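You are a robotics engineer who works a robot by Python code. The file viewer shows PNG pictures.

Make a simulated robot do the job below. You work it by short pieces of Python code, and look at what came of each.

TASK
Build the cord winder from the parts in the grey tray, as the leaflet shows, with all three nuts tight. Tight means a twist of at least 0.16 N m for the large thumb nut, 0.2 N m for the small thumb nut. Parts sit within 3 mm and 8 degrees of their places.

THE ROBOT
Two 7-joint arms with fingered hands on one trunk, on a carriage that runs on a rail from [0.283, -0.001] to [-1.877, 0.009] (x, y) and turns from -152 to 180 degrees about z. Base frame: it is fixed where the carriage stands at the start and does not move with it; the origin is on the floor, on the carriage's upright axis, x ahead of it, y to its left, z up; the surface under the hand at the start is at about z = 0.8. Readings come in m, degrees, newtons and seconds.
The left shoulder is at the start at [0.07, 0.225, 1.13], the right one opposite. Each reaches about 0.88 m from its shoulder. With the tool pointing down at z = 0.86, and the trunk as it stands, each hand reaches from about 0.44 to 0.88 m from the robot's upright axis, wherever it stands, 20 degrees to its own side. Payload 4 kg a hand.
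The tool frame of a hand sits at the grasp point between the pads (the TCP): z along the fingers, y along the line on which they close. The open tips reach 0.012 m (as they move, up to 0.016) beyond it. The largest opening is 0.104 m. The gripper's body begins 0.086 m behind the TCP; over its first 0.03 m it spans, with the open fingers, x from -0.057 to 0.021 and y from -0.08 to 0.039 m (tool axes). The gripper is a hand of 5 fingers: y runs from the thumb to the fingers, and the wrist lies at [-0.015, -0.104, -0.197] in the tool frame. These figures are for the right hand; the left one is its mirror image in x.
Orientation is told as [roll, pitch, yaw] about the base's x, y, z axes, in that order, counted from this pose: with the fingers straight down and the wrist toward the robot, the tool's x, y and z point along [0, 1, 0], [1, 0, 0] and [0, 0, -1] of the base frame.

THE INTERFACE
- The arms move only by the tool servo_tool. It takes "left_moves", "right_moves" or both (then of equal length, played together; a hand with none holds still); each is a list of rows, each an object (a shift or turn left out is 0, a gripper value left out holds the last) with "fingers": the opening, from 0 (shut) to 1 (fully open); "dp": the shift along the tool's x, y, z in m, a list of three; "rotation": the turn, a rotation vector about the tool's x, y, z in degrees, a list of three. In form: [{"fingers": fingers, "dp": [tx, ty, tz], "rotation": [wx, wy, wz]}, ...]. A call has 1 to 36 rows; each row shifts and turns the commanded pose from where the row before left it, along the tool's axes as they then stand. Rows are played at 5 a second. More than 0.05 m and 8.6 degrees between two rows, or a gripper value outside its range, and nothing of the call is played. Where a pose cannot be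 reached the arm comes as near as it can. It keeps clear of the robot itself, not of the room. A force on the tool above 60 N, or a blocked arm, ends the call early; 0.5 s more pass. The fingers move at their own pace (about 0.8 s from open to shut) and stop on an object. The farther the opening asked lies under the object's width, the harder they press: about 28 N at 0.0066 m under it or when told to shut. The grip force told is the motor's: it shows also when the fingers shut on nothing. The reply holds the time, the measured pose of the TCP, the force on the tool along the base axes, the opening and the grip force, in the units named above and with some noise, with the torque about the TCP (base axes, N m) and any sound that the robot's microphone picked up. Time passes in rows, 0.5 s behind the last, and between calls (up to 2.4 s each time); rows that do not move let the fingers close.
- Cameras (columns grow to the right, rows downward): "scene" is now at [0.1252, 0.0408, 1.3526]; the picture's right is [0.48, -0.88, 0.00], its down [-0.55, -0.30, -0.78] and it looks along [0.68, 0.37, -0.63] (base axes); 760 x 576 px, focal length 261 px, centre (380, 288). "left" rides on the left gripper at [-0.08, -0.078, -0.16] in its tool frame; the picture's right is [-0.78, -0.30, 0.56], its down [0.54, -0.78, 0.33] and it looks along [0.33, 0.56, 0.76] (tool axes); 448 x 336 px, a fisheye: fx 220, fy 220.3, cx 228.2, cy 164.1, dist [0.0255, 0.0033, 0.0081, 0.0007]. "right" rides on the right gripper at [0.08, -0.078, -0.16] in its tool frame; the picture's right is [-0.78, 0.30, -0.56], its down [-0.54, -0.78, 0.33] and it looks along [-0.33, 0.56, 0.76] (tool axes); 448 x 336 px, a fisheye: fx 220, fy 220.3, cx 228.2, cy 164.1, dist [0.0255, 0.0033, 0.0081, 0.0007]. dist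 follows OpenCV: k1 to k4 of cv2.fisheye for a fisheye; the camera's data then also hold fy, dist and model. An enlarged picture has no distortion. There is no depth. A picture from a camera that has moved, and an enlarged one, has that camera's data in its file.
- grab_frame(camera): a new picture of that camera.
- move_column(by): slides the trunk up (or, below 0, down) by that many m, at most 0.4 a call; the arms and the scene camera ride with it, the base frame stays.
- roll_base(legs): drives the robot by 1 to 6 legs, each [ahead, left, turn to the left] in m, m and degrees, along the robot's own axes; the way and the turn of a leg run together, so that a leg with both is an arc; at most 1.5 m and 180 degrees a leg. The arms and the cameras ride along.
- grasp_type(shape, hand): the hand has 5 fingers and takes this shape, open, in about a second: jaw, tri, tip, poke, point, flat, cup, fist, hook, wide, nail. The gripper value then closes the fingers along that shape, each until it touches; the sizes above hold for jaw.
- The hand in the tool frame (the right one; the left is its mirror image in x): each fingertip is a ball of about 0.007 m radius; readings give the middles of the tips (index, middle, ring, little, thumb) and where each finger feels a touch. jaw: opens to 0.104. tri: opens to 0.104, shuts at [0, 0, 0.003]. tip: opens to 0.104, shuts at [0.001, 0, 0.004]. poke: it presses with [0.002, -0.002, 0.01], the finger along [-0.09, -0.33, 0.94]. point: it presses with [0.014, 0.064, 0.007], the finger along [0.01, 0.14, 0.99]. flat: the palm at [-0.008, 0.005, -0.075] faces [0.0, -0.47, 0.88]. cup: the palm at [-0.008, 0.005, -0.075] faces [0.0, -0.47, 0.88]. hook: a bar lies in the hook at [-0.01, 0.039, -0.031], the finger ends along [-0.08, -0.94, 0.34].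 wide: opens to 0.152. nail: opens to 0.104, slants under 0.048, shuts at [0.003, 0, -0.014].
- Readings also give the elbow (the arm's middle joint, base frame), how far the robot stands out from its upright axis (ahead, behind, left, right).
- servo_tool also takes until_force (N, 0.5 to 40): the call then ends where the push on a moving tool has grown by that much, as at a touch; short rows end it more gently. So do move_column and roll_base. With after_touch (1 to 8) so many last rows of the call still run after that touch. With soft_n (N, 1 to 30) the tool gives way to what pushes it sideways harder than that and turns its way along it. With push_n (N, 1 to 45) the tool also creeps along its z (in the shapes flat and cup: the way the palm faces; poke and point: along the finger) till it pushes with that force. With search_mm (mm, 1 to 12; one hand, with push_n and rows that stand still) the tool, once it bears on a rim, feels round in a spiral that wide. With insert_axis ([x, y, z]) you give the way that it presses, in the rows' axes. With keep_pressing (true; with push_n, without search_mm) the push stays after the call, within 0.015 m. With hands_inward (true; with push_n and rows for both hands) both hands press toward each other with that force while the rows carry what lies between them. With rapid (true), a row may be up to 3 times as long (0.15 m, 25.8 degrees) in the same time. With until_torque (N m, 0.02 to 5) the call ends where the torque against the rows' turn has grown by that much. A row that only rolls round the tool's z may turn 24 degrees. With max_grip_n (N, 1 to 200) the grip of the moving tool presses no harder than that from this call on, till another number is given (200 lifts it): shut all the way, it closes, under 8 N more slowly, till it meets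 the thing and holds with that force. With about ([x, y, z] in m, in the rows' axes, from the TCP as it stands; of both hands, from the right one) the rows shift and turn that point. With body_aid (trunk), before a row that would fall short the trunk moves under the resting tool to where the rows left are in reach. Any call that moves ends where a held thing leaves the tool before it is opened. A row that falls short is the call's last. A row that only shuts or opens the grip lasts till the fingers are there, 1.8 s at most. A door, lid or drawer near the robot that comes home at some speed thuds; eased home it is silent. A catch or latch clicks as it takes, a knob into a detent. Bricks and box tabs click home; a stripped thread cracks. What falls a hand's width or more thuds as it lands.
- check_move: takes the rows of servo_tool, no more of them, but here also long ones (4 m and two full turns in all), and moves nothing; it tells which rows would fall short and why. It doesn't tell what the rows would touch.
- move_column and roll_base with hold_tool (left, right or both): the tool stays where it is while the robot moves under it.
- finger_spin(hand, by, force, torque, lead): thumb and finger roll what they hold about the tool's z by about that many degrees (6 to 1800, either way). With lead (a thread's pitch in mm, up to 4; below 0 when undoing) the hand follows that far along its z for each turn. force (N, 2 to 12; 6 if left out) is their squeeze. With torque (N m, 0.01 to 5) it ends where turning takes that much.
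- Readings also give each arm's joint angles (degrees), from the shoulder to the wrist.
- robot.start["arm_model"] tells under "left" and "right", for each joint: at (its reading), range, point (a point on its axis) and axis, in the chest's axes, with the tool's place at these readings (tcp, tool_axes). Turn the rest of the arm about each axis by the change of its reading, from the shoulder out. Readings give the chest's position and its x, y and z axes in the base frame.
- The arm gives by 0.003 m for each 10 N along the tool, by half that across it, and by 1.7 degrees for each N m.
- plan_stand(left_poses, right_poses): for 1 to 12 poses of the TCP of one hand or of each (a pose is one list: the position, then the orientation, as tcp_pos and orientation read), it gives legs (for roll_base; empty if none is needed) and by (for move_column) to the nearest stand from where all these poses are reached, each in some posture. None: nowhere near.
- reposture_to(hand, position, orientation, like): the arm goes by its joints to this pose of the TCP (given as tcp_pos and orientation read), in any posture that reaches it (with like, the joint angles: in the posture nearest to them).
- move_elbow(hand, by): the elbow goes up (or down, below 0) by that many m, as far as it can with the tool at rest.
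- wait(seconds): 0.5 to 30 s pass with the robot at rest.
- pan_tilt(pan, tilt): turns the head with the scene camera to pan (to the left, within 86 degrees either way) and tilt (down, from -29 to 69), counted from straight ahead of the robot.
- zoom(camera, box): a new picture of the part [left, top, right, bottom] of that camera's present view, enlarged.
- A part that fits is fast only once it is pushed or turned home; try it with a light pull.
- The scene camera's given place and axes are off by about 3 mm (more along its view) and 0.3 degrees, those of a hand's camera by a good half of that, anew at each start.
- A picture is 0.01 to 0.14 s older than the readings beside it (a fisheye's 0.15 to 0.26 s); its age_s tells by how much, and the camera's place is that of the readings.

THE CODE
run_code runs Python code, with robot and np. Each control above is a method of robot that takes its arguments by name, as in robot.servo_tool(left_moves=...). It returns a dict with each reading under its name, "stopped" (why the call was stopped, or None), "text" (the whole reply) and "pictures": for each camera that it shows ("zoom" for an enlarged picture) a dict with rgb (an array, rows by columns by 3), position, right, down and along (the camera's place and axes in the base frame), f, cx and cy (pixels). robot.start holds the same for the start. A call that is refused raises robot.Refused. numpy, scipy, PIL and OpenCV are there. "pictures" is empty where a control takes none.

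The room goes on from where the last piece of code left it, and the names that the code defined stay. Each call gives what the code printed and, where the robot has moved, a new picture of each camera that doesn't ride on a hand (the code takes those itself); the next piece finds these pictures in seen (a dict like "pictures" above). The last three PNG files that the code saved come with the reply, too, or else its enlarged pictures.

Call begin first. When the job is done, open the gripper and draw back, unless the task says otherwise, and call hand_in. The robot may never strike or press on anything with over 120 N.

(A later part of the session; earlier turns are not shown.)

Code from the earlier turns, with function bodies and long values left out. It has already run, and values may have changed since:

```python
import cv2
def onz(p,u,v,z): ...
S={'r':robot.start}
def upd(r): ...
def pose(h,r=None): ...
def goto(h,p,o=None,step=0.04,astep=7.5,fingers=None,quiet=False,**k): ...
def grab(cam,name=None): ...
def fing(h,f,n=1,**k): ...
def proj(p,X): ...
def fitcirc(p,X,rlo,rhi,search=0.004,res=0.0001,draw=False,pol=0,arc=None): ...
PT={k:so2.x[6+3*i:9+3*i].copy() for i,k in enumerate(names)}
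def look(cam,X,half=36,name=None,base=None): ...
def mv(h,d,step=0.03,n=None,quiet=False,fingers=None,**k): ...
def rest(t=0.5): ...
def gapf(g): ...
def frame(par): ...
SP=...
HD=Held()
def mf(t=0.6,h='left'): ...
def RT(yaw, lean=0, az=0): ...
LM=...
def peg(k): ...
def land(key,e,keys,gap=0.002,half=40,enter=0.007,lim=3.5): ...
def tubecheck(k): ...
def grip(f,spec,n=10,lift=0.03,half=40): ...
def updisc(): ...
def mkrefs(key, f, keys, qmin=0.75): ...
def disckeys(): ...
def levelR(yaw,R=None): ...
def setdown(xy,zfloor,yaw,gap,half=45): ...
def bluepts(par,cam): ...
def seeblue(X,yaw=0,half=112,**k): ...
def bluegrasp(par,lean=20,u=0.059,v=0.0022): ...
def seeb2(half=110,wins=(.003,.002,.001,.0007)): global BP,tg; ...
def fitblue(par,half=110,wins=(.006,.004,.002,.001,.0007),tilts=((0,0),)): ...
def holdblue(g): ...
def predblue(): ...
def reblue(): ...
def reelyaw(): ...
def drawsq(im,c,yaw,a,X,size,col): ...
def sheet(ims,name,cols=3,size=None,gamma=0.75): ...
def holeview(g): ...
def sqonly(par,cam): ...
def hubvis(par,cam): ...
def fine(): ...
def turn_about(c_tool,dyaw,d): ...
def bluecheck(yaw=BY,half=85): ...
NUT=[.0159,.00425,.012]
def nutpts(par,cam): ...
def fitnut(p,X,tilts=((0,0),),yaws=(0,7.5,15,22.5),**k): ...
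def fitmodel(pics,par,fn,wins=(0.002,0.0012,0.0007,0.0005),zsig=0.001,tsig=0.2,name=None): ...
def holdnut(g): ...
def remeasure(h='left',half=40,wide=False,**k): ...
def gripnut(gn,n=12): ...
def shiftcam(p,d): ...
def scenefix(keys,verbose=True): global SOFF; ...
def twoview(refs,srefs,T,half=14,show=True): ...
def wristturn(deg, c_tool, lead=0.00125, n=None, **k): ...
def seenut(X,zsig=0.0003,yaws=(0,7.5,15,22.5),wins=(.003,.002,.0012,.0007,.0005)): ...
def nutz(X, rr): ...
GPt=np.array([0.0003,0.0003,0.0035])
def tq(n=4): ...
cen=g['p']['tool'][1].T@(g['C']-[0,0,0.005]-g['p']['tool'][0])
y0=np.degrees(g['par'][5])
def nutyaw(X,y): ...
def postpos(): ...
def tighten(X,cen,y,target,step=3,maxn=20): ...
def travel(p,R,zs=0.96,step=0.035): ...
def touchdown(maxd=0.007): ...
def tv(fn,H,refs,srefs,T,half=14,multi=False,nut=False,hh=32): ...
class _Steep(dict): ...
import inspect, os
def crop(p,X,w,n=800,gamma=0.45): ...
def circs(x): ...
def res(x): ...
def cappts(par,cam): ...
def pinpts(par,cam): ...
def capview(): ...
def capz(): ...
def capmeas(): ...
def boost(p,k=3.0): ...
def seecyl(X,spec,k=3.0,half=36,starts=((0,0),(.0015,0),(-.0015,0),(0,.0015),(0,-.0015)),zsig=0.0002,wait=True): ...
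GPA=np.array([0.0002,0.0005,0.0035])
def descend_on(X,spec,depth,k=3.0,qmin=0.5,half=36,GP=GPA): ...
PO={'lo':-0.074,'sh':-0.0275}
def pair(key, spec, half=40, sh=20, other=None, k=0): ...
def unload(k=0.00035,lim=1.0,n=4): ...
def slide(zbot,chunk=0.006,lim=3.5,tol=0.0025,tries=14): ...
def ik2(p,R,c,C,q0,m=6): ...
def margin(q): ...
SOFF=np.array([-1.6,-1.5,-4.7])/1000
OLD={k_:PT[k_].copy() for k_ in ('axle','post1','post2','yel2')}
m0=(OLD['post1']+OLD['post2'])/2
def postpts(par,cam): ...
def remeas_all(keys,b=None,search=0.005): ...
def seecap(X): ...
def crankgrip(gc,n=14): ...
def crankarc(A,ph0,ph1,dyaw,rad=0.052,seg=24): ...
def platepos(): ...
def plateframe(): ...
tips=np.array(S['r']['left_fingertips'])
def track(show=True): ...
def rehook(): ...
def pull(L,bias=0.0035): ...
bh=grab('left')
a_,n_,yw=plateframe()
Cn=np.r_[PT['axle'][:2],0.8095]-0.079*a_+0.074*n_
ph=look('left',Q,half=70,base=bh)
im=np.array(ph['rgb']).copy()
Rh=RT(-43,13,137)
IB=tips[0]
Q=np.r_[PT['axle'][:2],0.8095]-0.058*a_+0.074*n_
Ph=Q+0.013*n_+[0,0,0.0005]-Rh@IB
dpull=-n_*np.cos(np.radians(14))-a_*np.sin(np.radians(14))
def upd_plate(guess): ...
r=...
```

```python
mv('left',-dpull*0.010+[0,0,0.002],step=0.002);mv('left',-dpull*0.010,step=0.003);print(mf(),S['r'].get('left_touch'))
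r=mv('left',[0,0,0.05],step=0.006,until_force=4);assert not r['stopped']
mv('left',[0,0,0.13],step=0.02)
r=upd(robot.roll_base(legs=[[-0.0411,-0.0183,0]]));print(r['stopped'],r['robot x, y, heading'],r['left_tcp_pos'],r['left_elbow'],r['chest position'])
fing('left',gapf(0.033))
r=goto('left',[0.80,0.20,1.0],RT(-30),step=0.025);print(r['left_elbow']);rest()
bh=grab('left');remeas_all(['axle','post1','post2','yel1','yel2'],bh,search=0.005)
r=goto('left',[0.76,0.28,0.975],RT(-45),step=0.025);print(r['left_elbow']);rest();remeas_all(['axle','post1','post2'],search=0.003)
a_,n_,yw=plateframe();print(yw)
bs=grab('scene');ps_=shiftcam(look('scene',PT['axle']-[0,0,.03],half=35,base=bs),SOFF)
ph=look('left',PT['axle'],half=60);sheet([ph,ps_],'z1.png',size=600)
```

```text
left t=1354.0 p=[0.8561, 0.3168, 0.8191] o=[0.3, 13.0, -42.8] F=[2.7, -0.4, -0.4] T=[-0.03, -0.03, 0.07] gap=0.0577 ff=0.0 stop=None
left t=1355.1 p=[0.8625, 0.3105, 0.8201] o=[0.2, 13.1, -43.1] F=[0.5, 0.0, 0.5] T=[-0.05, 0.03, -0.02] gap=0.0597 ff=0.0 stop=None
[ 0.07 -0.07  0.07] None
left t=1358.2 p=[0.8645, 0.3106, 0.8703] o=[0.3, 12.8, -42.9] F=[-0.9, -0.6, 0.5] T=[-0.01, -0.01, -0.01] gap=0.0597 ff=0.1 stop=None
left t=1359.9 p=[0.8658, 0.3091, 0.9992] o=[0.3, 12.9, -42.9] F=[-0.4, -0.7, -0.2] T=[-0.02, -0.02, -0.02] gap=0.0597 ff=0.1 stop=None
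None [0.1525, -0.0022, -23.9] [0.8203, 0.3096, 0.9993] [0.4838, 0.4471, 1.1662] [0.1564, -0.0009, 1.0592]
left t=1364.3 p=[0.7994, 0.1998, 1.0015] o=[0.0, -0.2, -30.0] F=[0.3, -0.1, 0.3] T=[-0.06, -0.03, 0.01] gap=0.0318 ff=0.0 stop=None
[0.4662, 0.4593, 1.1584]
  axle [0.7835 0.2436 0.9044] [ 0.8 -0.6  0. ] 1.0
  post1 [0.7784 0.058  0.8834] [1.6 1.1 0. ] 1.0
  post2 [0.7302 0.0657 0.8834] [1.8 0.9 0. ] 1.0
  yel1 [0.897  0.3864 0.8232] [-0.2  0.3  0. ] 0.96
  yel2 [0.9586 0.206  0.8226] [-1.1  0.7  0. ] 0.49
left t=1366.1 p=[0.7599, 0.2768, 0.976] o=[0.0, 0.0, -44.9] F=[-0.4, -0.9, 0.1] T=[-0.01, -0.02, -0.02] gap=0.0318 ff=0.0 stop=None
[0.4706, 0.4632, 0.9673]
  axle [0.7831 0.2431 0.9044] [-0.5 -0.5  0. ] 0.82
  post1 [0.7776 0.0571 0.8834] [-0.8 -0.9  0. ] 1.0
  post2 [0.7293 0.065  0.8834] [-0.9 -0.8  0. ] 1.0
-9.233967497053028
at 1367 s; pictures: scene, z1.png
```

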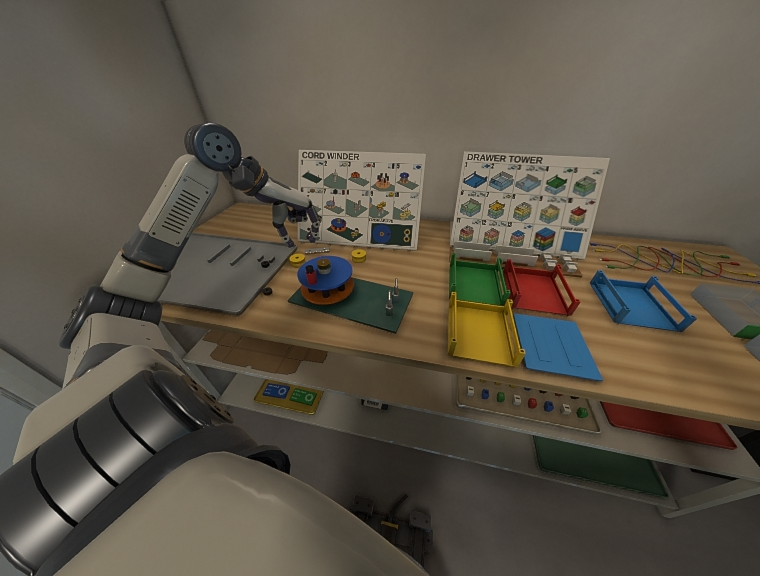

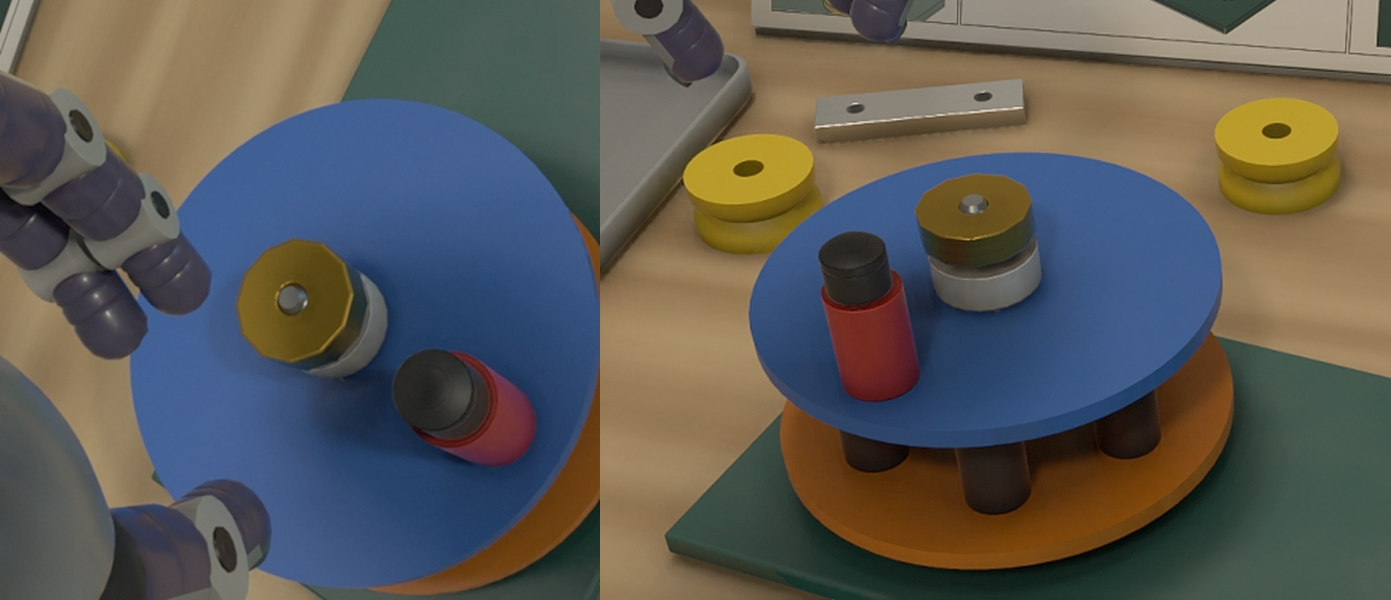

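```python
PT['axle'][:2]=[0.7833,0.2434]
Xc=onz(ph,430*448/600,388*448/600,0.921);print(Xc)
fing('left',gapf(0.030))
r=goto('left',np.r_[Xc[:2],0.965],RT(22),step=0.02);print(r['left_elbow'],r['left_joint angles'])
gc=seecap(np.r_[Xc[:2],0.915]);v=gc['C']-PT['axle'];print(gc['C'],gc['q'],np.degrees(np.arctan2(v[0],-v[1])),np.hypot(*v[:2]))
ct=crankgrip(gc,n=10);print(S['r']['left_elbow'])
```

```text
[0.73334504 0.25643777 0.921     ]
left t=1369.2 p=[0.7347, 0.259, 0.9629] o=[0.0, 0.0, 21.9] F=[-0.1, 0.9, -0.7] T=[-0.02, -0.01, 0.03] gap=0.0305 ff=0.1 stop=None
[0.4666, 0.4739, 1.0261] [4.2, 83.3, 20.4, 124.8, 60.9, -104.3, 68.9]
[0.73525873 0.2568243  0.91901291] 0.9534883720930233 -105.61210504330701 0.04988161455434041
[ -0.3   0.9 -35.1] 0.9651162790697675
left t=1373.4 p=[0.7343, 0.2574, 0.898] o=[0.3, 0.1, 21.7] F=[-0.3, -0.5, 0.3] T=[0.01, 0.0, 0.03] gap=0.0305 ff=0.0 stop=None
[ 0.6 -0.8  0.2] 0.9418604651162791
 grip 0.015 7.1 [[-0.0048, 0.0101, 0.0046], [0.0057, 0.0113, 0.004], None, None, [-0.001, -0.0094, 0.0034]] [-0.59, 0.37, 0.0]
 crank in tool [0.5 0.4 3.3] 0.8837209302325582
[0.4598, 0.4736, 0.9765]
at 1377 s; pictures: scene, z1.png
```

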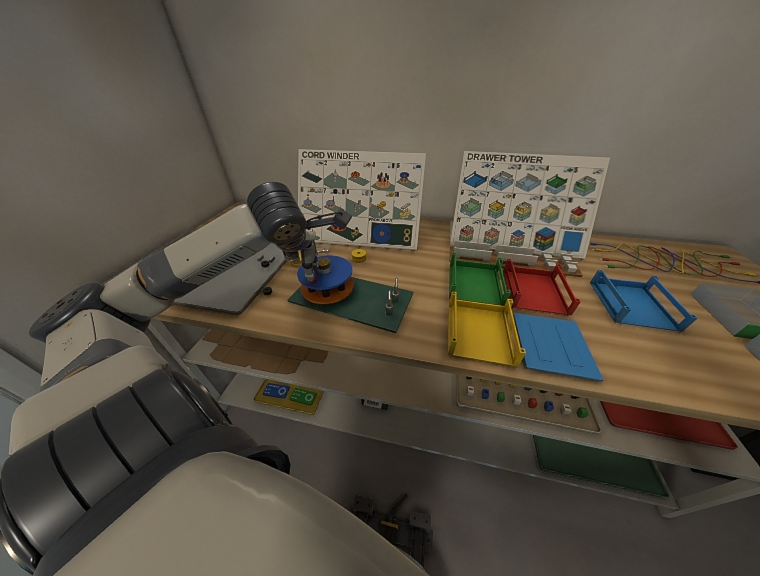

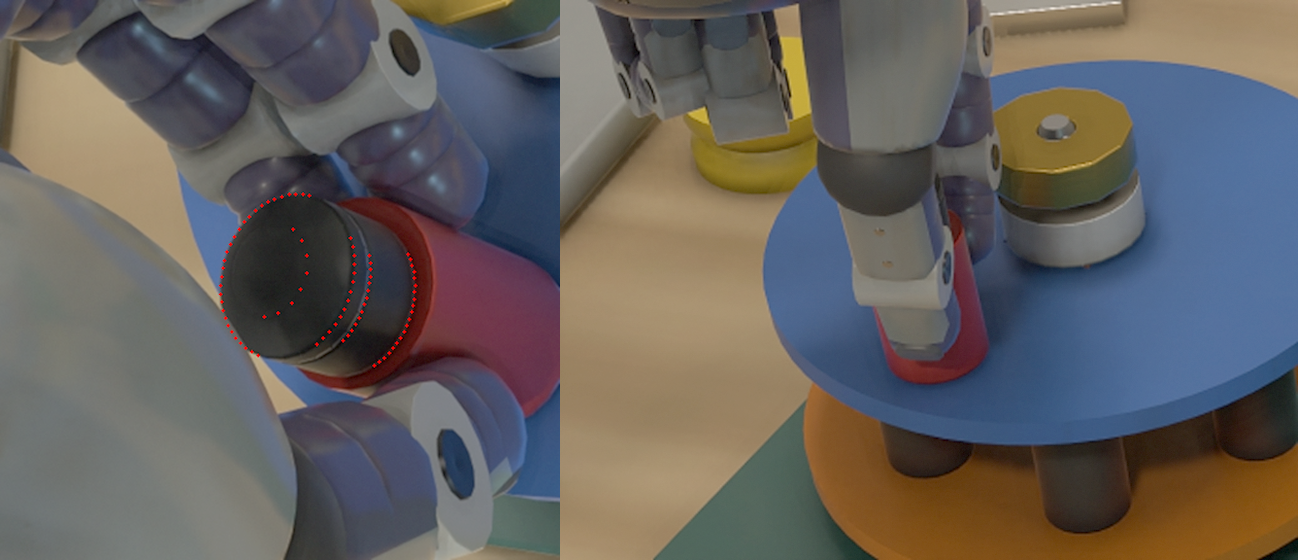

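```python
A=PT['axle'].copy();v=gc['C']-A;ph0=np.degrees(np.arctan2(v[0],-v[1]))
ok=crankarc(A,ph0,yw,-45,rad=0.0515)
def crankangle():
    rest();b=grab('left');tp,tR=pose('left');o={}
    for k_ in ('axle','post1','post2'):
        f_=fitcirc(look('left',PT[k_],base=b),PT[k_],*LM[k_],search=0.003);o[k_]=f_
    Xc=np.r_[A[:2]+0.052*a_[:2],0.915];p=look('left',Xc,half=36,base=b);best=None
    for d in ((0,0),(.002,0),(-.002,0),(0,.002),(0,-.002),(.004,0),(-.004,0)):
        g=fitmodel([p],np.r_[Xc[0]+d[0],Xc[1]+d[1],0.919,0,0],cappts,zsig=0.0002,tsig=0.02,wins=(.002,.001,.0007,.0004))
        if best is None or g['q']>best['q']: best=g
    d=np.mean([o[k_]['C']-PT[k_] for k_ in o if o[k_]['q']>0.7],axis=0);v=best['C']-d-PT['axle']
    print(' crank',round(np.degrees(np.arctan2(v[0],-v[1])),1),'plate',round(yw,1),'r',round(np.hypot(*v[:2]),4),round(best['q'],2),[round(o[k_]['q'],2) for k_ in o]);return np.degrees(np.arctan2(v[0],-v[1])),best
ang,gc=crankangle();sheet(gc['ims']+[look('scene',A-[0,0,.03],half=35)],'z1.png',size=560,gamma=.6)
```

```text
-86 [0.6 0.2 0.2] [-0.51  0.2  -0.32] None [0.2, -0.1, 13.1] elbow 0.972
-67 [0.5 0.7 0.1] [-0.36  0.2   0.29] None [0.3, 0.0, 3.7] elbow 0.9716
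-48 [0.5 0.2 0.6] [-0.33 -0.07 -0.09] None [0.2, 0.0, -4.9] elbow 0.9814
-29 [ 0.3 -0.9  0.4] [-0.14 -0.59  0.22] None [0.0, 0.0, -14.0] elbow 0.9955
-9 [ 1.4 -1.3  1.4] [-0.11  0.04 -0.08] None [0.2, -0.2, -23.0] elbow 1.0077
 crank -9.7 plate -9.2 r 0.0521 0.87 [0.46, 1.0, 1.0]
at 1389 s; pictures: scene, z1.png
```

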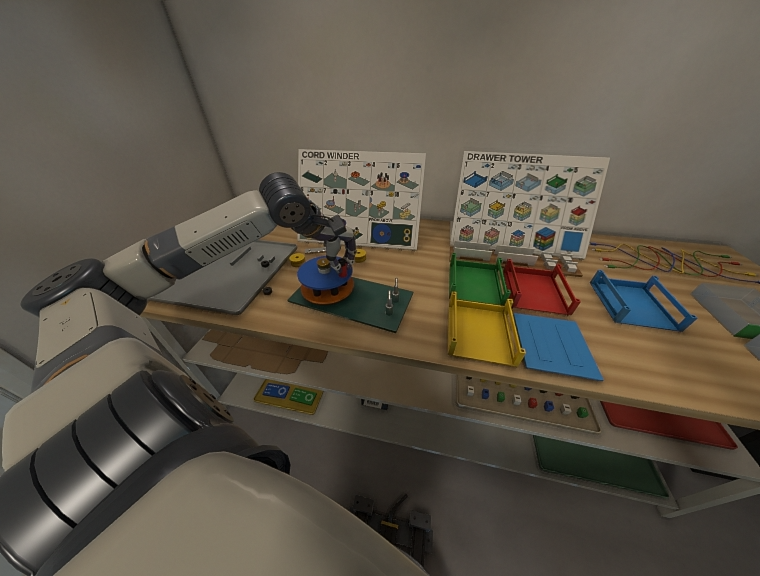

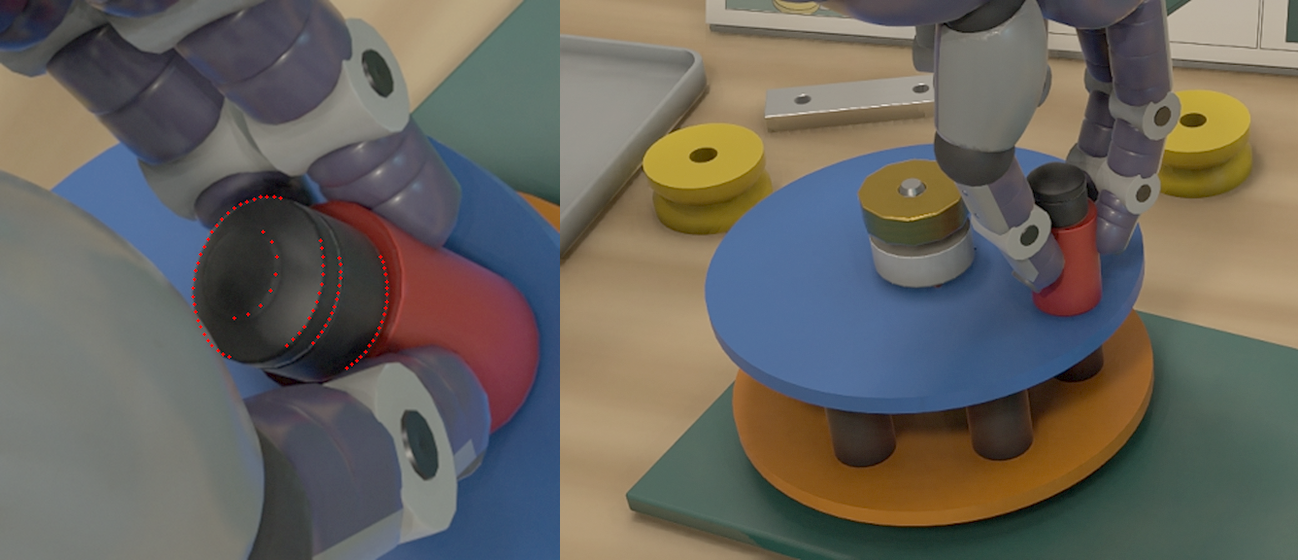

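```python
r=fing('left',gapf(0.032));r=mv('left',[0,0,0.035],step=0.004,until_force=4);assert not r['stopped']
mv('left',[0,0,0.03],step=0.015);ang,gc=crankangle()
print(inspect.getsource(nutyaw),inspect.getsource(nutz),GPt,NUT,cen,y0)
NX=np.r_[PT['axle'][:2],0.9015];BRASS=list(NUT)
fing('left',gapf(0.044))
r=goto('left',NX+[0,0,0.045],RT(-10),step=0.015);print(r['left_elbow'])
GPt_old=GPt.copy();gn=seenut(NX);sheet(gn['ims'],'z1.png',size=500)
```

```text
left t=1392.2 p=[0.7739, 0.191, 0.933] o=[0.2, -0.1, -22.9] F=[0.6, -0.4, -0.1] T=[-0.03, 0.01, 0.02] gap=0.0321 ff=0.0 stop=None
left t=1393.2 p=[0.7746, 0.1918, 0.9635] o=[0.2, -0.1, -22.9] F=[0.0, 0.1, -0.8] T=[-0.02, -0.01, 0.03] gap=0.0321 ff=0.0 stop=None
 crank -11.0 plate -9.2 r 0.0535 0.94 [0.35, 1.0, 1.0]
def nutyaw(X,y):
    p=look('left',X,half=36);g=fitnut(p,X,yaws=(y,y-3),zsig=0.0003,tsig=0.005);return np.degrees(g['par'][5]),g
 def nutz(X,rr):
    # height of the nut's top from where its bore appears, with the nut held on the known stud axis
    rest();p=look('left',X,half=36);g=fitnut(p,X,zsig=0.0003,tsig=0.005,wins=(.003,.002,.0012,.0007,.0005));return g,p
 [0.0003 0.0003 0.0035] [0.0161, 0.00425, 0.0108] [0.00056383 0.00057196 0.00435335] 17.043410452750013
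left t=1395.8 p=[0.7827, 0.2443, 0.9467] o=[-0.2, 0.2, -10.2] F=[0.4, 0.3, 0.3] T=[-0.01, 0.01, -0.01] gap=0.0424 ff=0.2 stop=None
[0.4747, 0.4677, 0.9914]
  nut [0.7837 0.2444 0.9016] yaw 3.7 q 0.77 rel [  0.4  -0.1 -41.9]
at 1396 s; pictures: scene, z1.png
```

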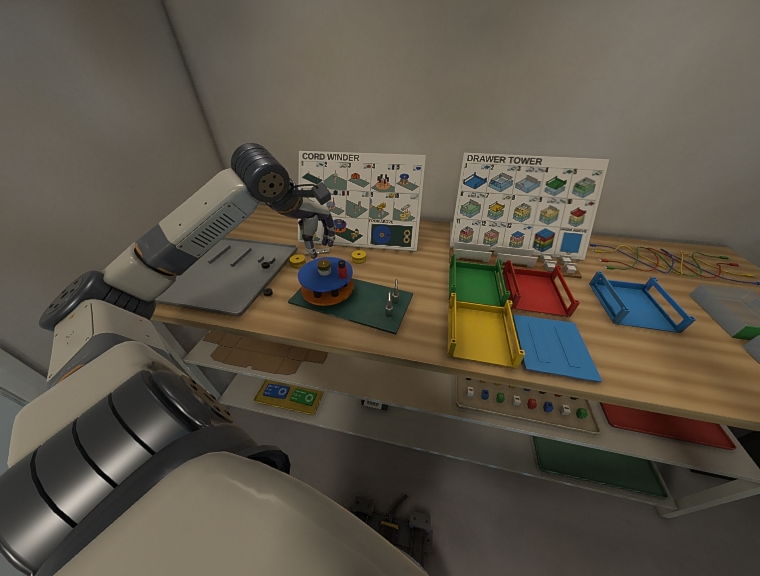

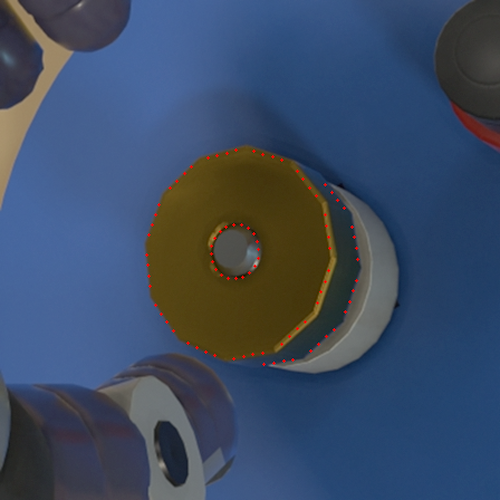

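```python
goto('left',NX+[0,0,0.02]-RT(3.7)@GPt+[0.0004,0.001,0],RT(3.7),step=0.01,quiet=True)
gn=seenut(NX,yaws=(3.7,));e=gn['e']
r=mv('left',[e[0],e[1],e[2]-0.0055],step=0.004,until_force=3.5);assert not r['stopped']
gn=seenut(NX,yaws=(3.7,));e=gn['e']
if np.hypot(*e[:2])>0.0006: mv('left',[e[0],e[1],0],quiet=True)
r=fing('left',0,max_grip_n=20);r=rest(1.2);print(r['left_finger_gap'],r['left_finger_force'],r.get('left_touch'),tq(3))
gn=seenut(NX,yaws=(3.7,));tp,tR=gn['p']['tool'];cen=tR.T@(np.r_[gn['C'][:2],0.896]-tp);print(cen*1000)
yb,g=tighten(NX,cen,np.degrees(gn['par'][5]),0.225,step=2,maxn=10);sheet(g['ims'],'z1.png',size=500)
```

```text
nut [0.7848 0.2448 0.9016] yaw 4.3 q 0.73 rel [ -0.5   0.7 -20.9]
left t=1399.5 p=[0.7839, 0.2428, 0.8995] o=[-0.1, 0.2, 3.7] F=[-0.1, 0.3, -0.2] T=[-0.02, 0.02, 0.0] gap=0.0424 ff=0.0 stop=None
  nut [0.7841 0.2437 0.9016] yaw 4.3 q 0.75 rel [0.1 0.4 6.1]
0.0263 14.5 [[-0.007, 0.0145, 0.0035], [0.0069, 0.014, 0.0041], None, None, [0.0001, -0.0168, 0.0038]] (array([0.00666667, 0.00666667, 0.00333333]), array([ 0.21      , -0.1       , -0.08666667]))
  nut [0.7843 0.2437 0.9016] yaw 4.5 q 0.67 rel [0.1 0.4 6.3]
[0.70802738 0.46475626 2.79343509]
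 hand 1.6 nut 3.4 0.77 Tz 0.023 F [-0.   0.7 -0.1] grip 20.0 []
 hand 0.3 nut 2.7 0.75 Tz 0.043 F [1.7 3.2 0.4] grip 20.4 []
 hand -2.0 nut 2.0 0.69 Tz 0.09 F [-0.7  2.8 -0. ] grip 20.2 []
 hand -4.0 nut 2.9 0.7 Tz 0.03 F [0.2 0.7 0.2] grip 19.7 []
 hand -5.9 nut 2.8 0.74 Tz 0.097 F [1.1 0.9 0. ] grip 20.1 []
 hand -7.5 nut 2.8 0.7 Tz 0.16 F [2.  3.1 0.3] grip 20.1 []
 hand -9.8 nut 2.5 0.69 Tz 0.15 F [1.8 3.3 0.8] grip 19.9 []
 hand -11.9 nut 2.8 0.74 Tz 0.173 F [-0.1  0.6  0.1] grip 20.5 []
 hand -13.7 nut 2.5 0.77 Tz 0.227 F [ 1.5  2.7 -0.1] grip 20.5 []
at 1426 s; pictures: scene, z1.png
```

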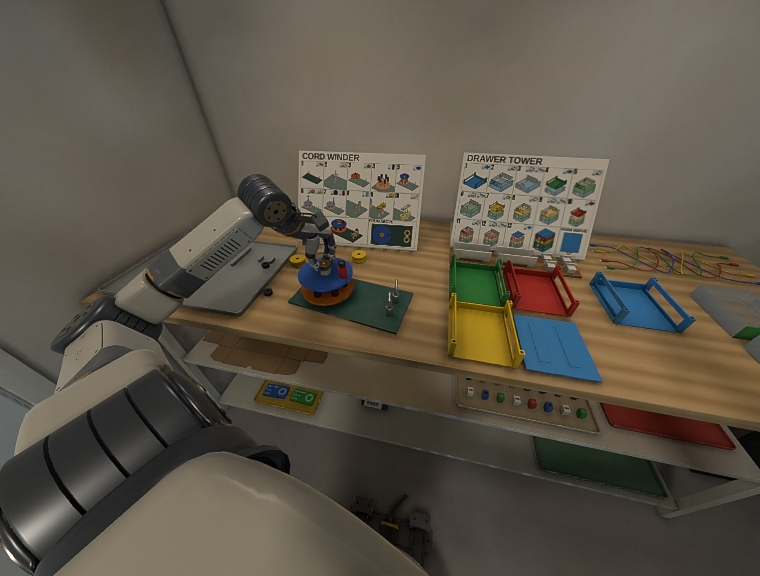

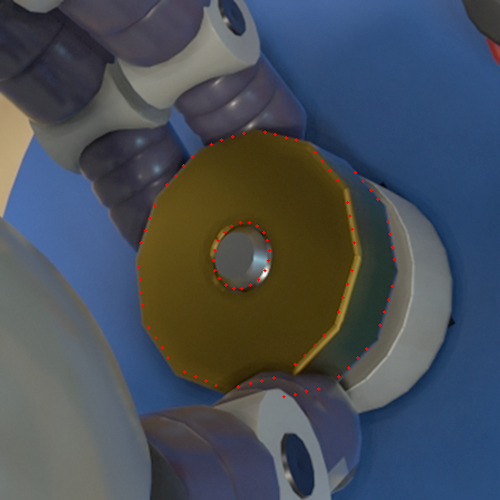

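```python
r=fing('left',gapf(0.046));print(mf(),S['r'].get('left_touch'))
r=mv('left',[0,0,0.02],step=0.004,until_force=4);assert not r['stopped']
mv('left',[0,0,0.05],step=0.015);gn=seenut(NX,yaws=(3,));BRASSYAW=np.degrees(gn['par'][5])
fing('left',gapf(0.060))
r=goto('left',[0.88,0.37,0.97],RT(-15),step=0.025);print(r['left_elbow'],r['left_joint angles'])
r=goto('left',PT['yel1']+[0,0,0.05],RT(-15),step=0.02);print(r['left_elbow'],r['left_joint angles']);rest()
ph=look('left',PT['yel1'],half=45);scenefix(['axle','post2','yel1','yel2']);ps_=shiftcam(look('scene',PT['yel1']-[0,0,0.01],half=14),SOFF)
sheet([ph,ps_],'z1.png',size=650)
```

```text
[ 0.04 -0.16 -0.31] None
left t=1430.6 p=[0.7852, 0.2458, 0.9187] o=[-0.1, 0.0, -14.1] F=[0.1, -0.2, 0.2] T=[0.0, 0.02, -0.01] gap=0.0472 ff=0.0 stop=None
left t=1431.8 p=[0.7825, 0.2471, 0.969] o=[0.0, 0.0, -14.1] F=[0.5, 0.8, 1.6] T=[0.0, -0.01, 0.01] gap=0.0472 ff=0.0 stop=None
  nut [0.7841 0.2446 0.9017] yaw 3.0 q 0.68 rel [  0.4  -2.5 -63.6]
left t=1435.0 p=[0.879, 0.3705, 0.9702] o=[-0.1, -0.1, -14.9] F=[-1.0, -0.6, 0.0] T=[-0.03, -0.04, 0.0] gap=0.0577 ff=0.0 stop=None
[0.467, 0.4713, 1.1217] [-5.5, 100.0, 11.6, 77.9, 99.1, -60.8, -0.8]
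left t=1436.6 p=[0.8996, 0.3844, 0.8735] o=[0.0, -0.1, -15.3] F=[0.9, 0.6, -0.3] T=[0.02, -0.02, 0.02] gap=0.0577 ff=0.0 stop=None
[0.488, 0.4641, 1.1071] [-23.4, 99.6, 13.2, 73.8, 105.9, -45.6, -7.1]
    axle [0.  0.5] 0.88
    post2 [1.  0.3] 0.86
    yel1 [-1.  -0.5] 0.88
    yel2 [0.6 0.1] 0.9
  scene offset [-2.  -1.8 -4.6] res [ 0.2 -0.3  0.  -0.3 -0.  -0.3  0.4  0.1  0.7 -0.2  0.2 -0.2]
at 1437 s; pictures: scene, z1.png
```

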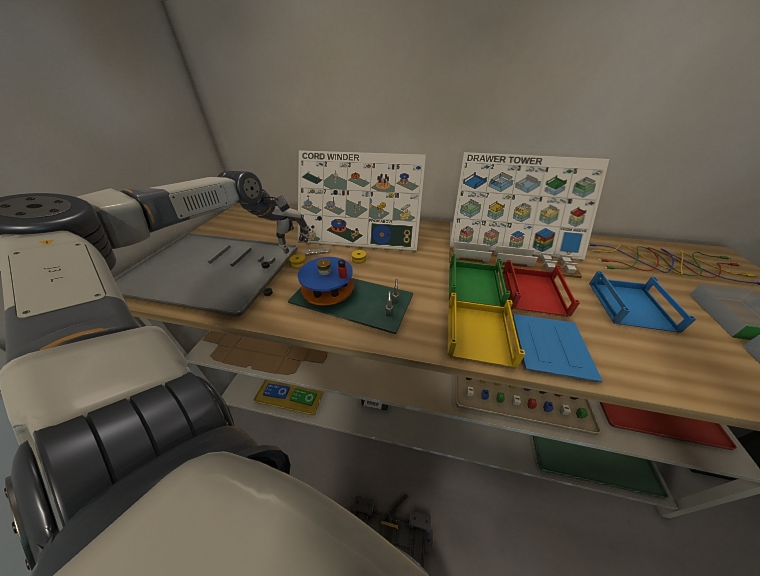

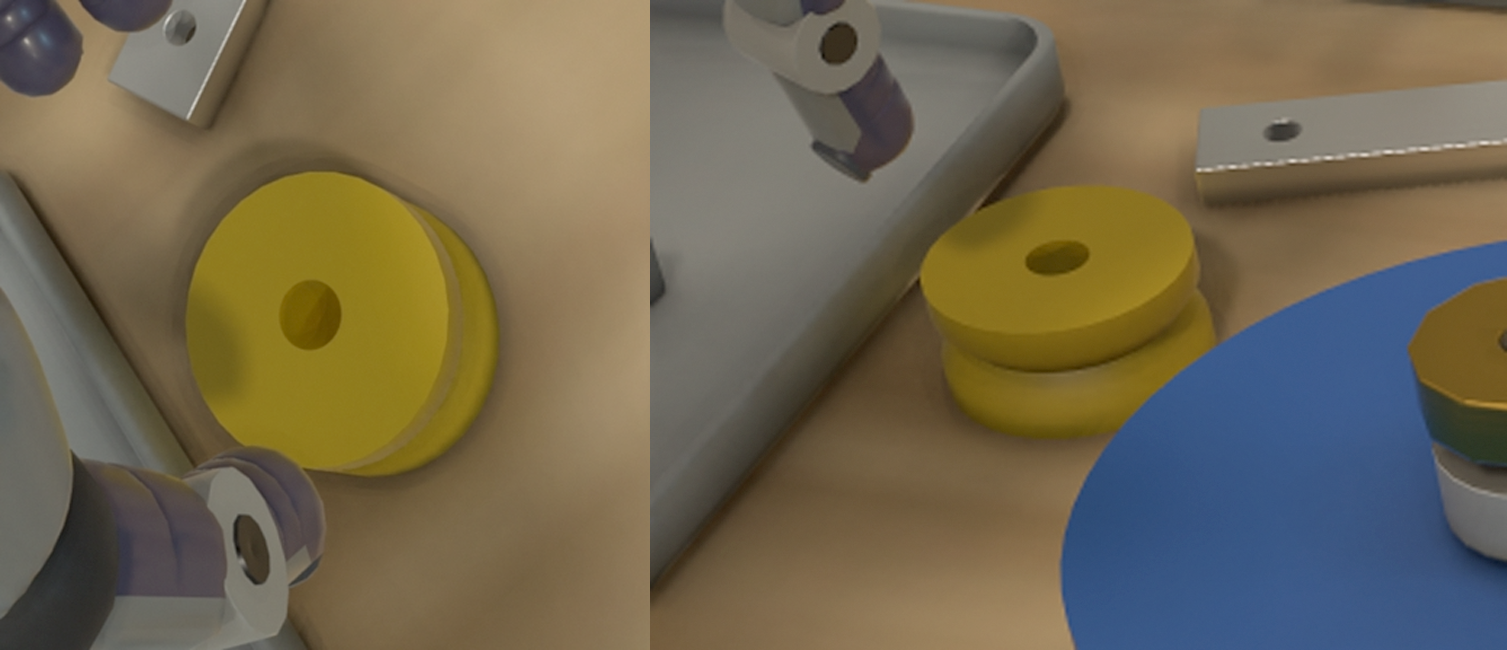

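```python
k=448/650
print('bar corner',onz(ph,187*k,122*k,0.809).round(4),onz(ph,108*k,78*k,0.809).round(4),'tray',onz(ph,110*k,330*k,0.803).round(4),onz(ph,180*k,440*k,0.803).round(4),onz(ph,300*k,612*k,0.803).round(4))
def yelpts(par,cam,H=0.022,fl=0.006):
    R=frame(par);v=R.T@(cam-par[:3]);az=np.arctan2(v[1],v[0]);L=[];steep=np.linalg.norm(v)<0.35
    def arc(r,z,a0,a1,m):
        th=az+np.linspace(a0,a1,m);L.append((np.c_[r*np.cos(th),r*np.sin(th),np.full(m,z)],np.c_[-np.sin(th),np.cos(th),0*th]))
    arc(YP['r'],0,0,2*np.pi*47/48,48);arc(YP['ri'],0,0,2*np.pi*19/20,20);arc(YP['r'],-YP['h'],-1.35,1.35,26);arc(YP['r'],-YP['f'],-1.2,1.2,14)
    return np.vstack([l[0] for l in L])@R.T+par[:3],np.vstack([l[1] for l in L])@R.T
for h_ in (.020,.021,.022,.023):
  for f_ in (.005,.006,.007):
    YP=dict(r=.0225,ri=.0053,h=h_,f=f_);g=fitmodel([ph,ps_],np.r_[PT['yel1'],0,0],yelpts,tsig=.005,zsig=.002);print(h_,f_,g['C'].round(4),round(g['q'],2))
YP=dict(r=.0225,ri=.0053,h=.022,f=.006);g=fitmodel([ph,ps_],np.r_[PT['yel1'],0,0],yelpts,tsig=.005,zsig=.002);sheet(g['ims'],'z1.png',size=650)
```

```text
bar corner [0.9474 0.3871 0.809 ] [0.9677 0.3945 0.809 ] tray [0.9314 0.4255 0.803 ] [0.9061 0.4255 0.803 ] [0.8709 0.4238 0.803 ]
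0.02 0.005 [0.8967 0.3862 0.8226] 0.66
0.02 0.006 [0.8971 0.3865 0.8222] 0.56
0.02 0.007 [0.8974 0.3866 0.822 ] 0.64
0.021 0.005 [0.8969 0.3863 0.8224] 0.63
0.021 0.006 [0.8971 0.3864 0.8222] 0.61
0.021 0.007 [0.8972 0.3865 0.8222] 0.66
0.022 0.005 [0.8973 0.3866 0.822 ] 0.65
0.022 0.006 [0.8973 0.3866 0.822 ] 0.66
0.022 0.007 [0.8973 0.3866 0.822 ] 0.68
0.023 0.005 [0.8975 0.3866 0.822 ] 0.64
0.023 0.006 [0.8975 0.3866 0.822 ] 0.62
0.023 0.007 [0.8976 0.3867 0.8219] 0.66
at 1437 s; pictures: z1.png
```

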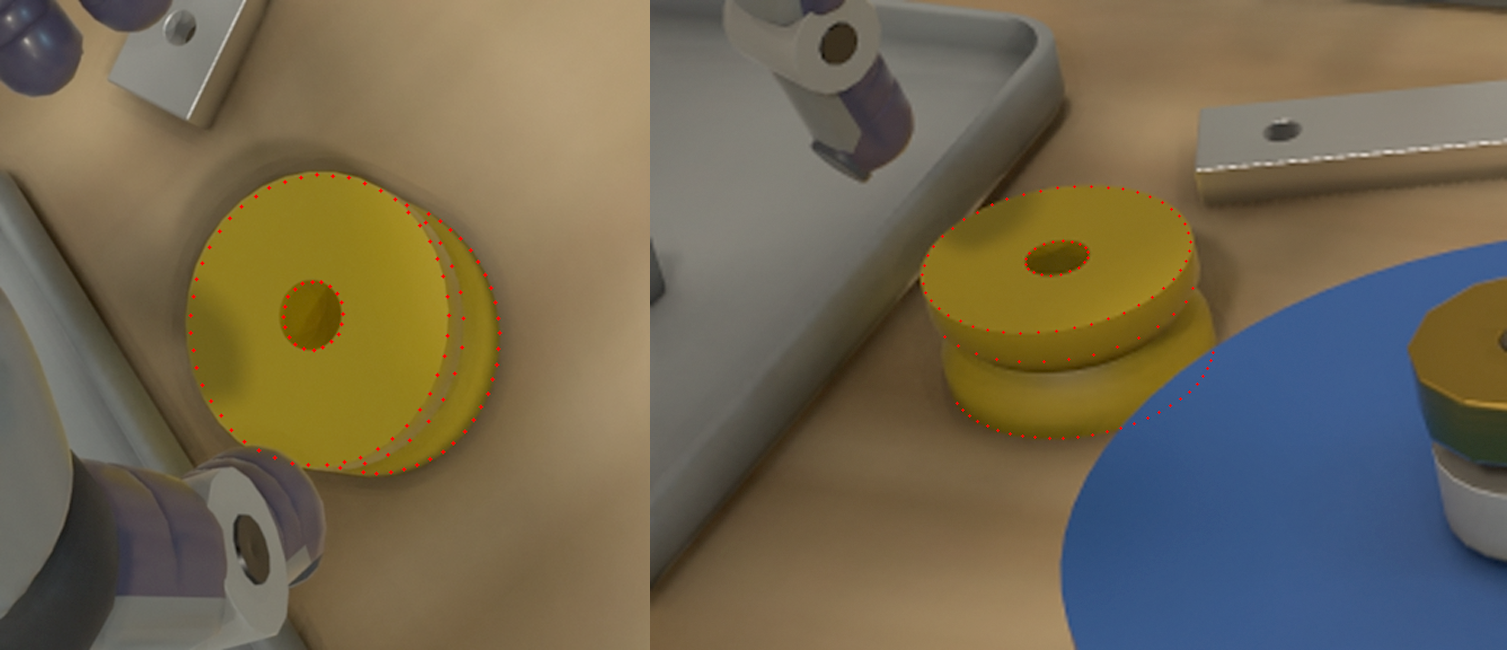

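```python
YP=dict(r=.0228,ri=.0054,h=.022,f=.0075);SP['yel']=(.0228,.0054,.022);PT['yel1'][2]=0.8228;PT['yel2'][2]=0.8228
fing('left',gapf(0.056))
goto('left',PT['yel1']+[0,0,0.04]-RT(-25)@GPA,RT(-25),step=0.015,quiet=True)
f=descend_on(PT['yel1'],SP['yel'],0.0105,k=0,half=48,qmin=0.45)
```

```text
seen [0.8966 0.3872 0.8228] [ -0.7   0.2 -51.3] 0.99
 seen [  0.3   0.2 -23.7] 0.98
  err [-0.9 -1.4 -0.1] 0.94
  err [ 0.8  0.2 -0.1] 0.92
  err [-0.4 -0.4  0.4] 0.92
at 1444 s; pictures: scene, z1.png
```

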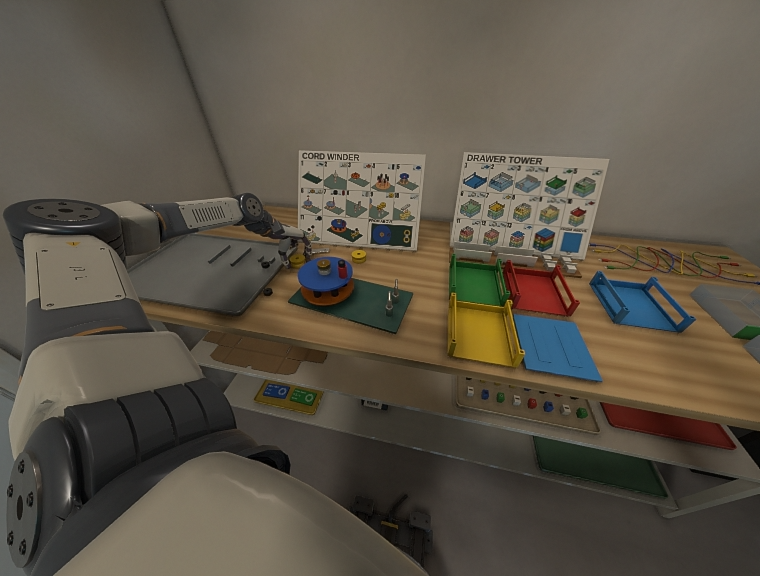

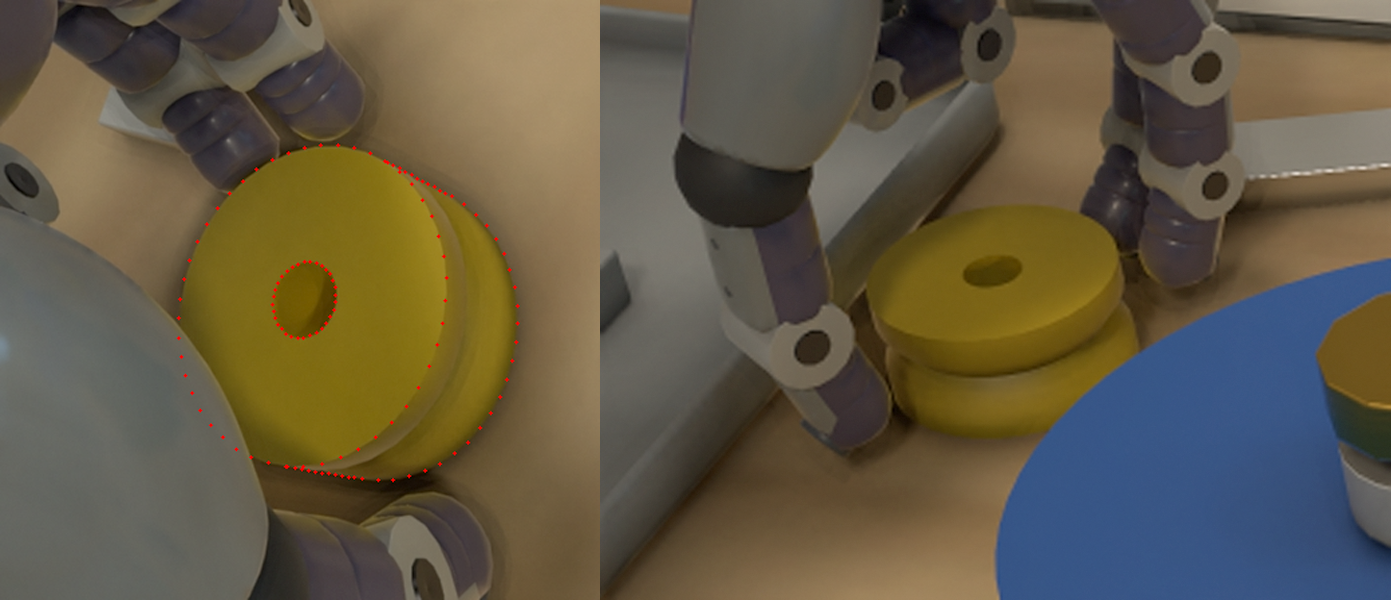

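```python
g=grip(f,SP['yel'],n=10,half=50)
PO.update(top=True,lo=-0.049)
R=levelR(-60);travel(PT['post1']+[0,0,0.04]-R@HD.bot,R,zs=0.985)
g,e,Tt=pair('post1',SP['yel'],half=50,sh=22,other='post2')
```

```text
grip 0.0356 10.5 [[-0.0078, 0.0209, 0.0002], [0.0078, 0.0218, 0.0052], None, None, [-0.0013, -0.0232, -0.0015]]
 lifted 0.0356 10.0 [[-0.0079, 0.0215, 0.0], [0.0076, 0.0203, 0.0049], None, None, [-0.0006, -0.0228, -0.0007]]
held top [ 0.15 -0.64 -7.64] bot [-0.05 -1.3  14.35] tilt(world) [0.2 1.8] q 0.86
 travel [0.7783, 0.0558, 0.9386] [0.3, -1.9, -60.0] [-33.3, 119.1, 29.7, 105.7, 118.4, -38.7, -10.9] elbow [0.5303, 0.3985, 1.195]
 post [0.6 0.2 0. ] 0.82 scene shift [-0.5  0.2  0. ] 0.84
held top [ 0.17 -0.49 -7.44] bot [-0.23 -1.01 14.55] tilt(world) [-0.9  0.4] q 0.88
 err [  0.1   1.7 -40.3]
at 1455 s; pictures: scene, z0.png, z1.png, z2.png
```

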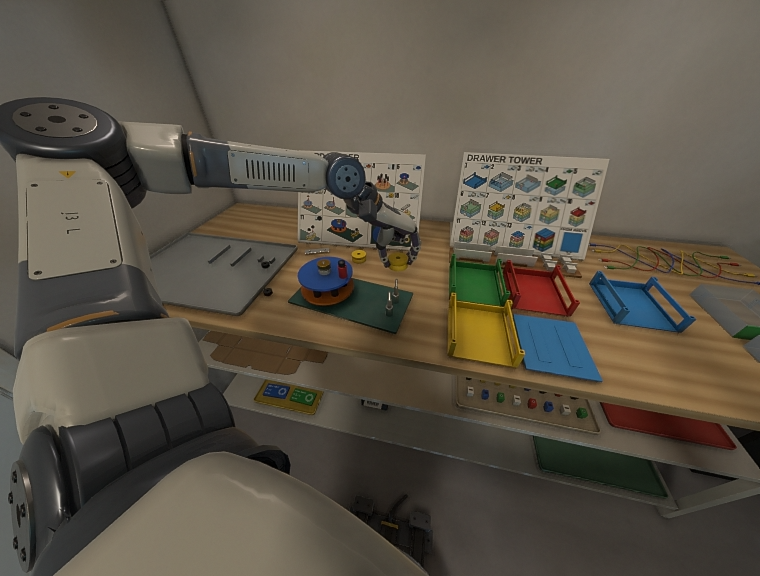

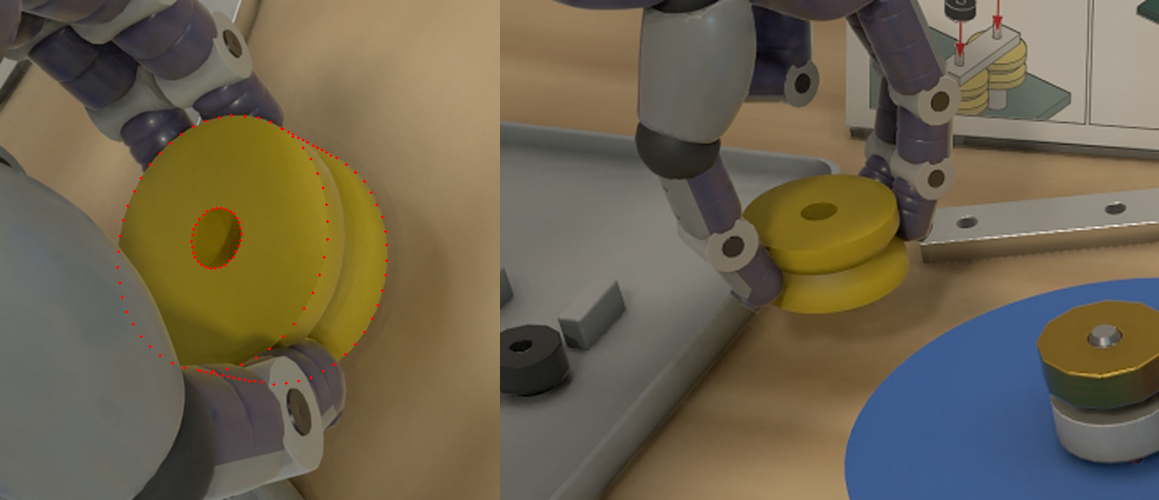

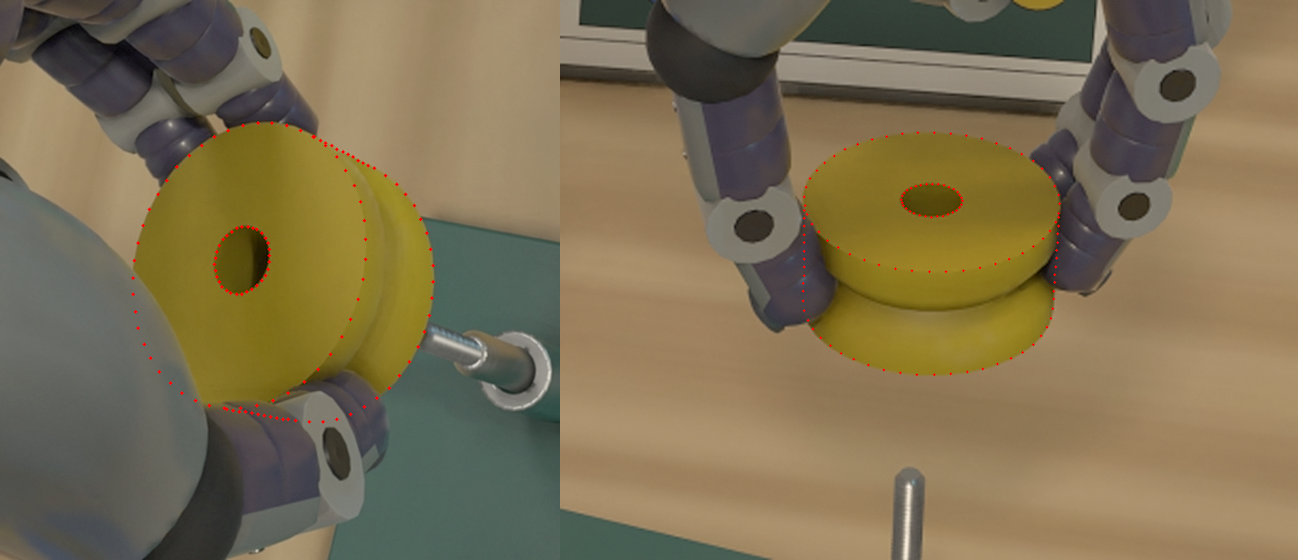

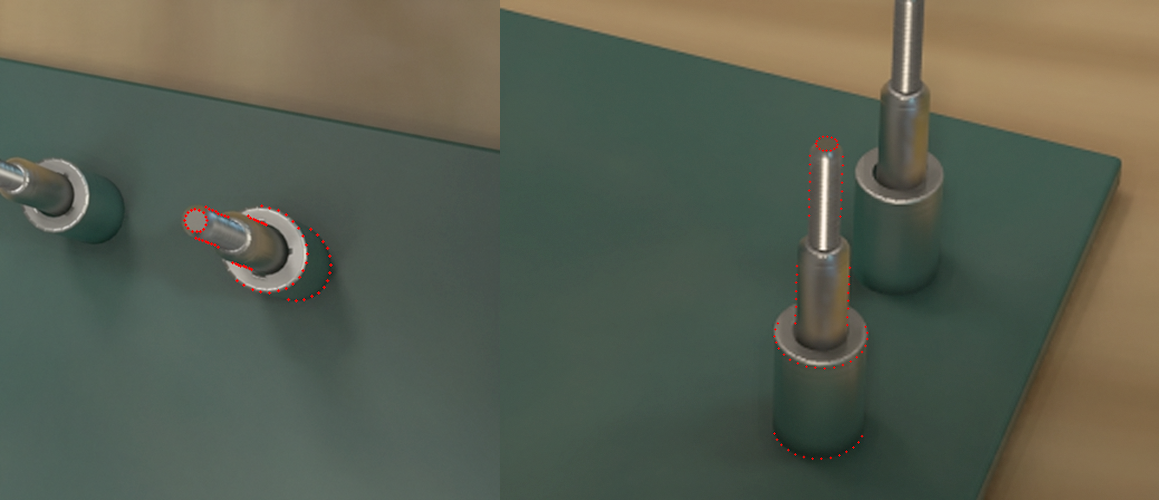

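```python
mv('left',[e[0],e[1],e[2]+0.003],step=0.008)
g,e,Tt=pair('post1',SP['yel'],half=50,sh=22,other='post2')
assert np.hypot(*e[:2])<0.003
r=mv('left',[e[0],e[1],e[2]-0.020],step=0.003,until_force=3);print(mf())
g,e,Tt=pair('post1',SP['yel'],half=50,sh=22,other='post2')
def godown(zbot,chunk=0.008,n=6):
    for i in range(n):
        F=unload(lim=1.3,n=2);tp,tR=pose('left');zb=(tp+tR@HD.bot)[2]
        if zb<zbot-0.0005 or F[2]>1.5: break
        r=mv('left',[0,0,-min(chunk,zb-zbot+0.0015)],step=0.001,until_force=3,quiet=True);tp,tR=pose('left');zb=(tp+tR@HD.bot)[2];print('  bottom',round(zb,4),F,r['stopped'] and 'stop',r['left_orientation'])
    F=mf();print('  end',round(zb,4),F);return zb,F
if not r['stopped'] and np.hypot(*e[:2])<0.002:
    mv('left',[e[0],e[1],0],quiet=True);zb,F=godown(0.8345)
sheet([look('left',PT['post1']-[0,0,.03],half=50),look('scene',PT['post1']-[0,0,0.03],half=25)],'z2.png',size=600)
```

```text
left t=1456.0 p=[0.779, 0.0569, 0.9015] o=[0.3, -1.9, -59.9] F=[-0.4, -0.4, -0.6] T=[0.02, 0.0, 0.01] gap=0.0349 ff=9.8 stop=None
 post [1.  0.1 0. ] 0.79 scene shift [-0.1  0.1  0. ] 0.83
held top [-0.05  0.16 -7.32] bot [-0.2  -0.55 14.66] tilt(world) [-0.1  0.1] q 0.9
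 err [-0.2  0.8 -3.7]
left t=1458.5 p=[0.7796, 0.0581, 0.8775] o=[0.3, -1.9, -59.9] F=[-0.2, 0.2, -0.4] T=[0.02, 0.01, -0.01] gap=0.0349 ff=10.2 stop=None
[-0.18 -0.15 -0.23]
 post [ 1.2 -0.  -0. ] 0.78 scene shift [ 0.1 -0.   0. ] 0.85
held top [-0.08  0.09 -7.33] bot [-0.63 -0.54 14.65] tilt(world) [-0.8  0.8] q 0.89
 err [ 0.4 -0.5 20.3]
  bottom 0.8547 [ 0.32 -0.21 -0.39] None [0.3, -1.9, -60.0]
  bottom 0.8471 [ 0.19  0.47 -0.58] None [0.3, -1.9, -60.0]
  bottom 0.8396 [-0.15  0.22 -0.3 ] None [0.3, -1.8, -59.9]
  bottom 0.8354 [-0.06  0.8  -0.09] stop [0.3, -1.9, -59.9]
  bottom 0.8354 [-0.66  0.46  0.57] stop [0.3, -1.9, -59.9]
  bottom 0.8354 [-0.4   0.94  0.34] stop [0.3, -1.9, -59.9]
  end 0.8354 [-0.73  0.    0.49]
at 1475 s; pictures: scene, z1.png, z2.png
```

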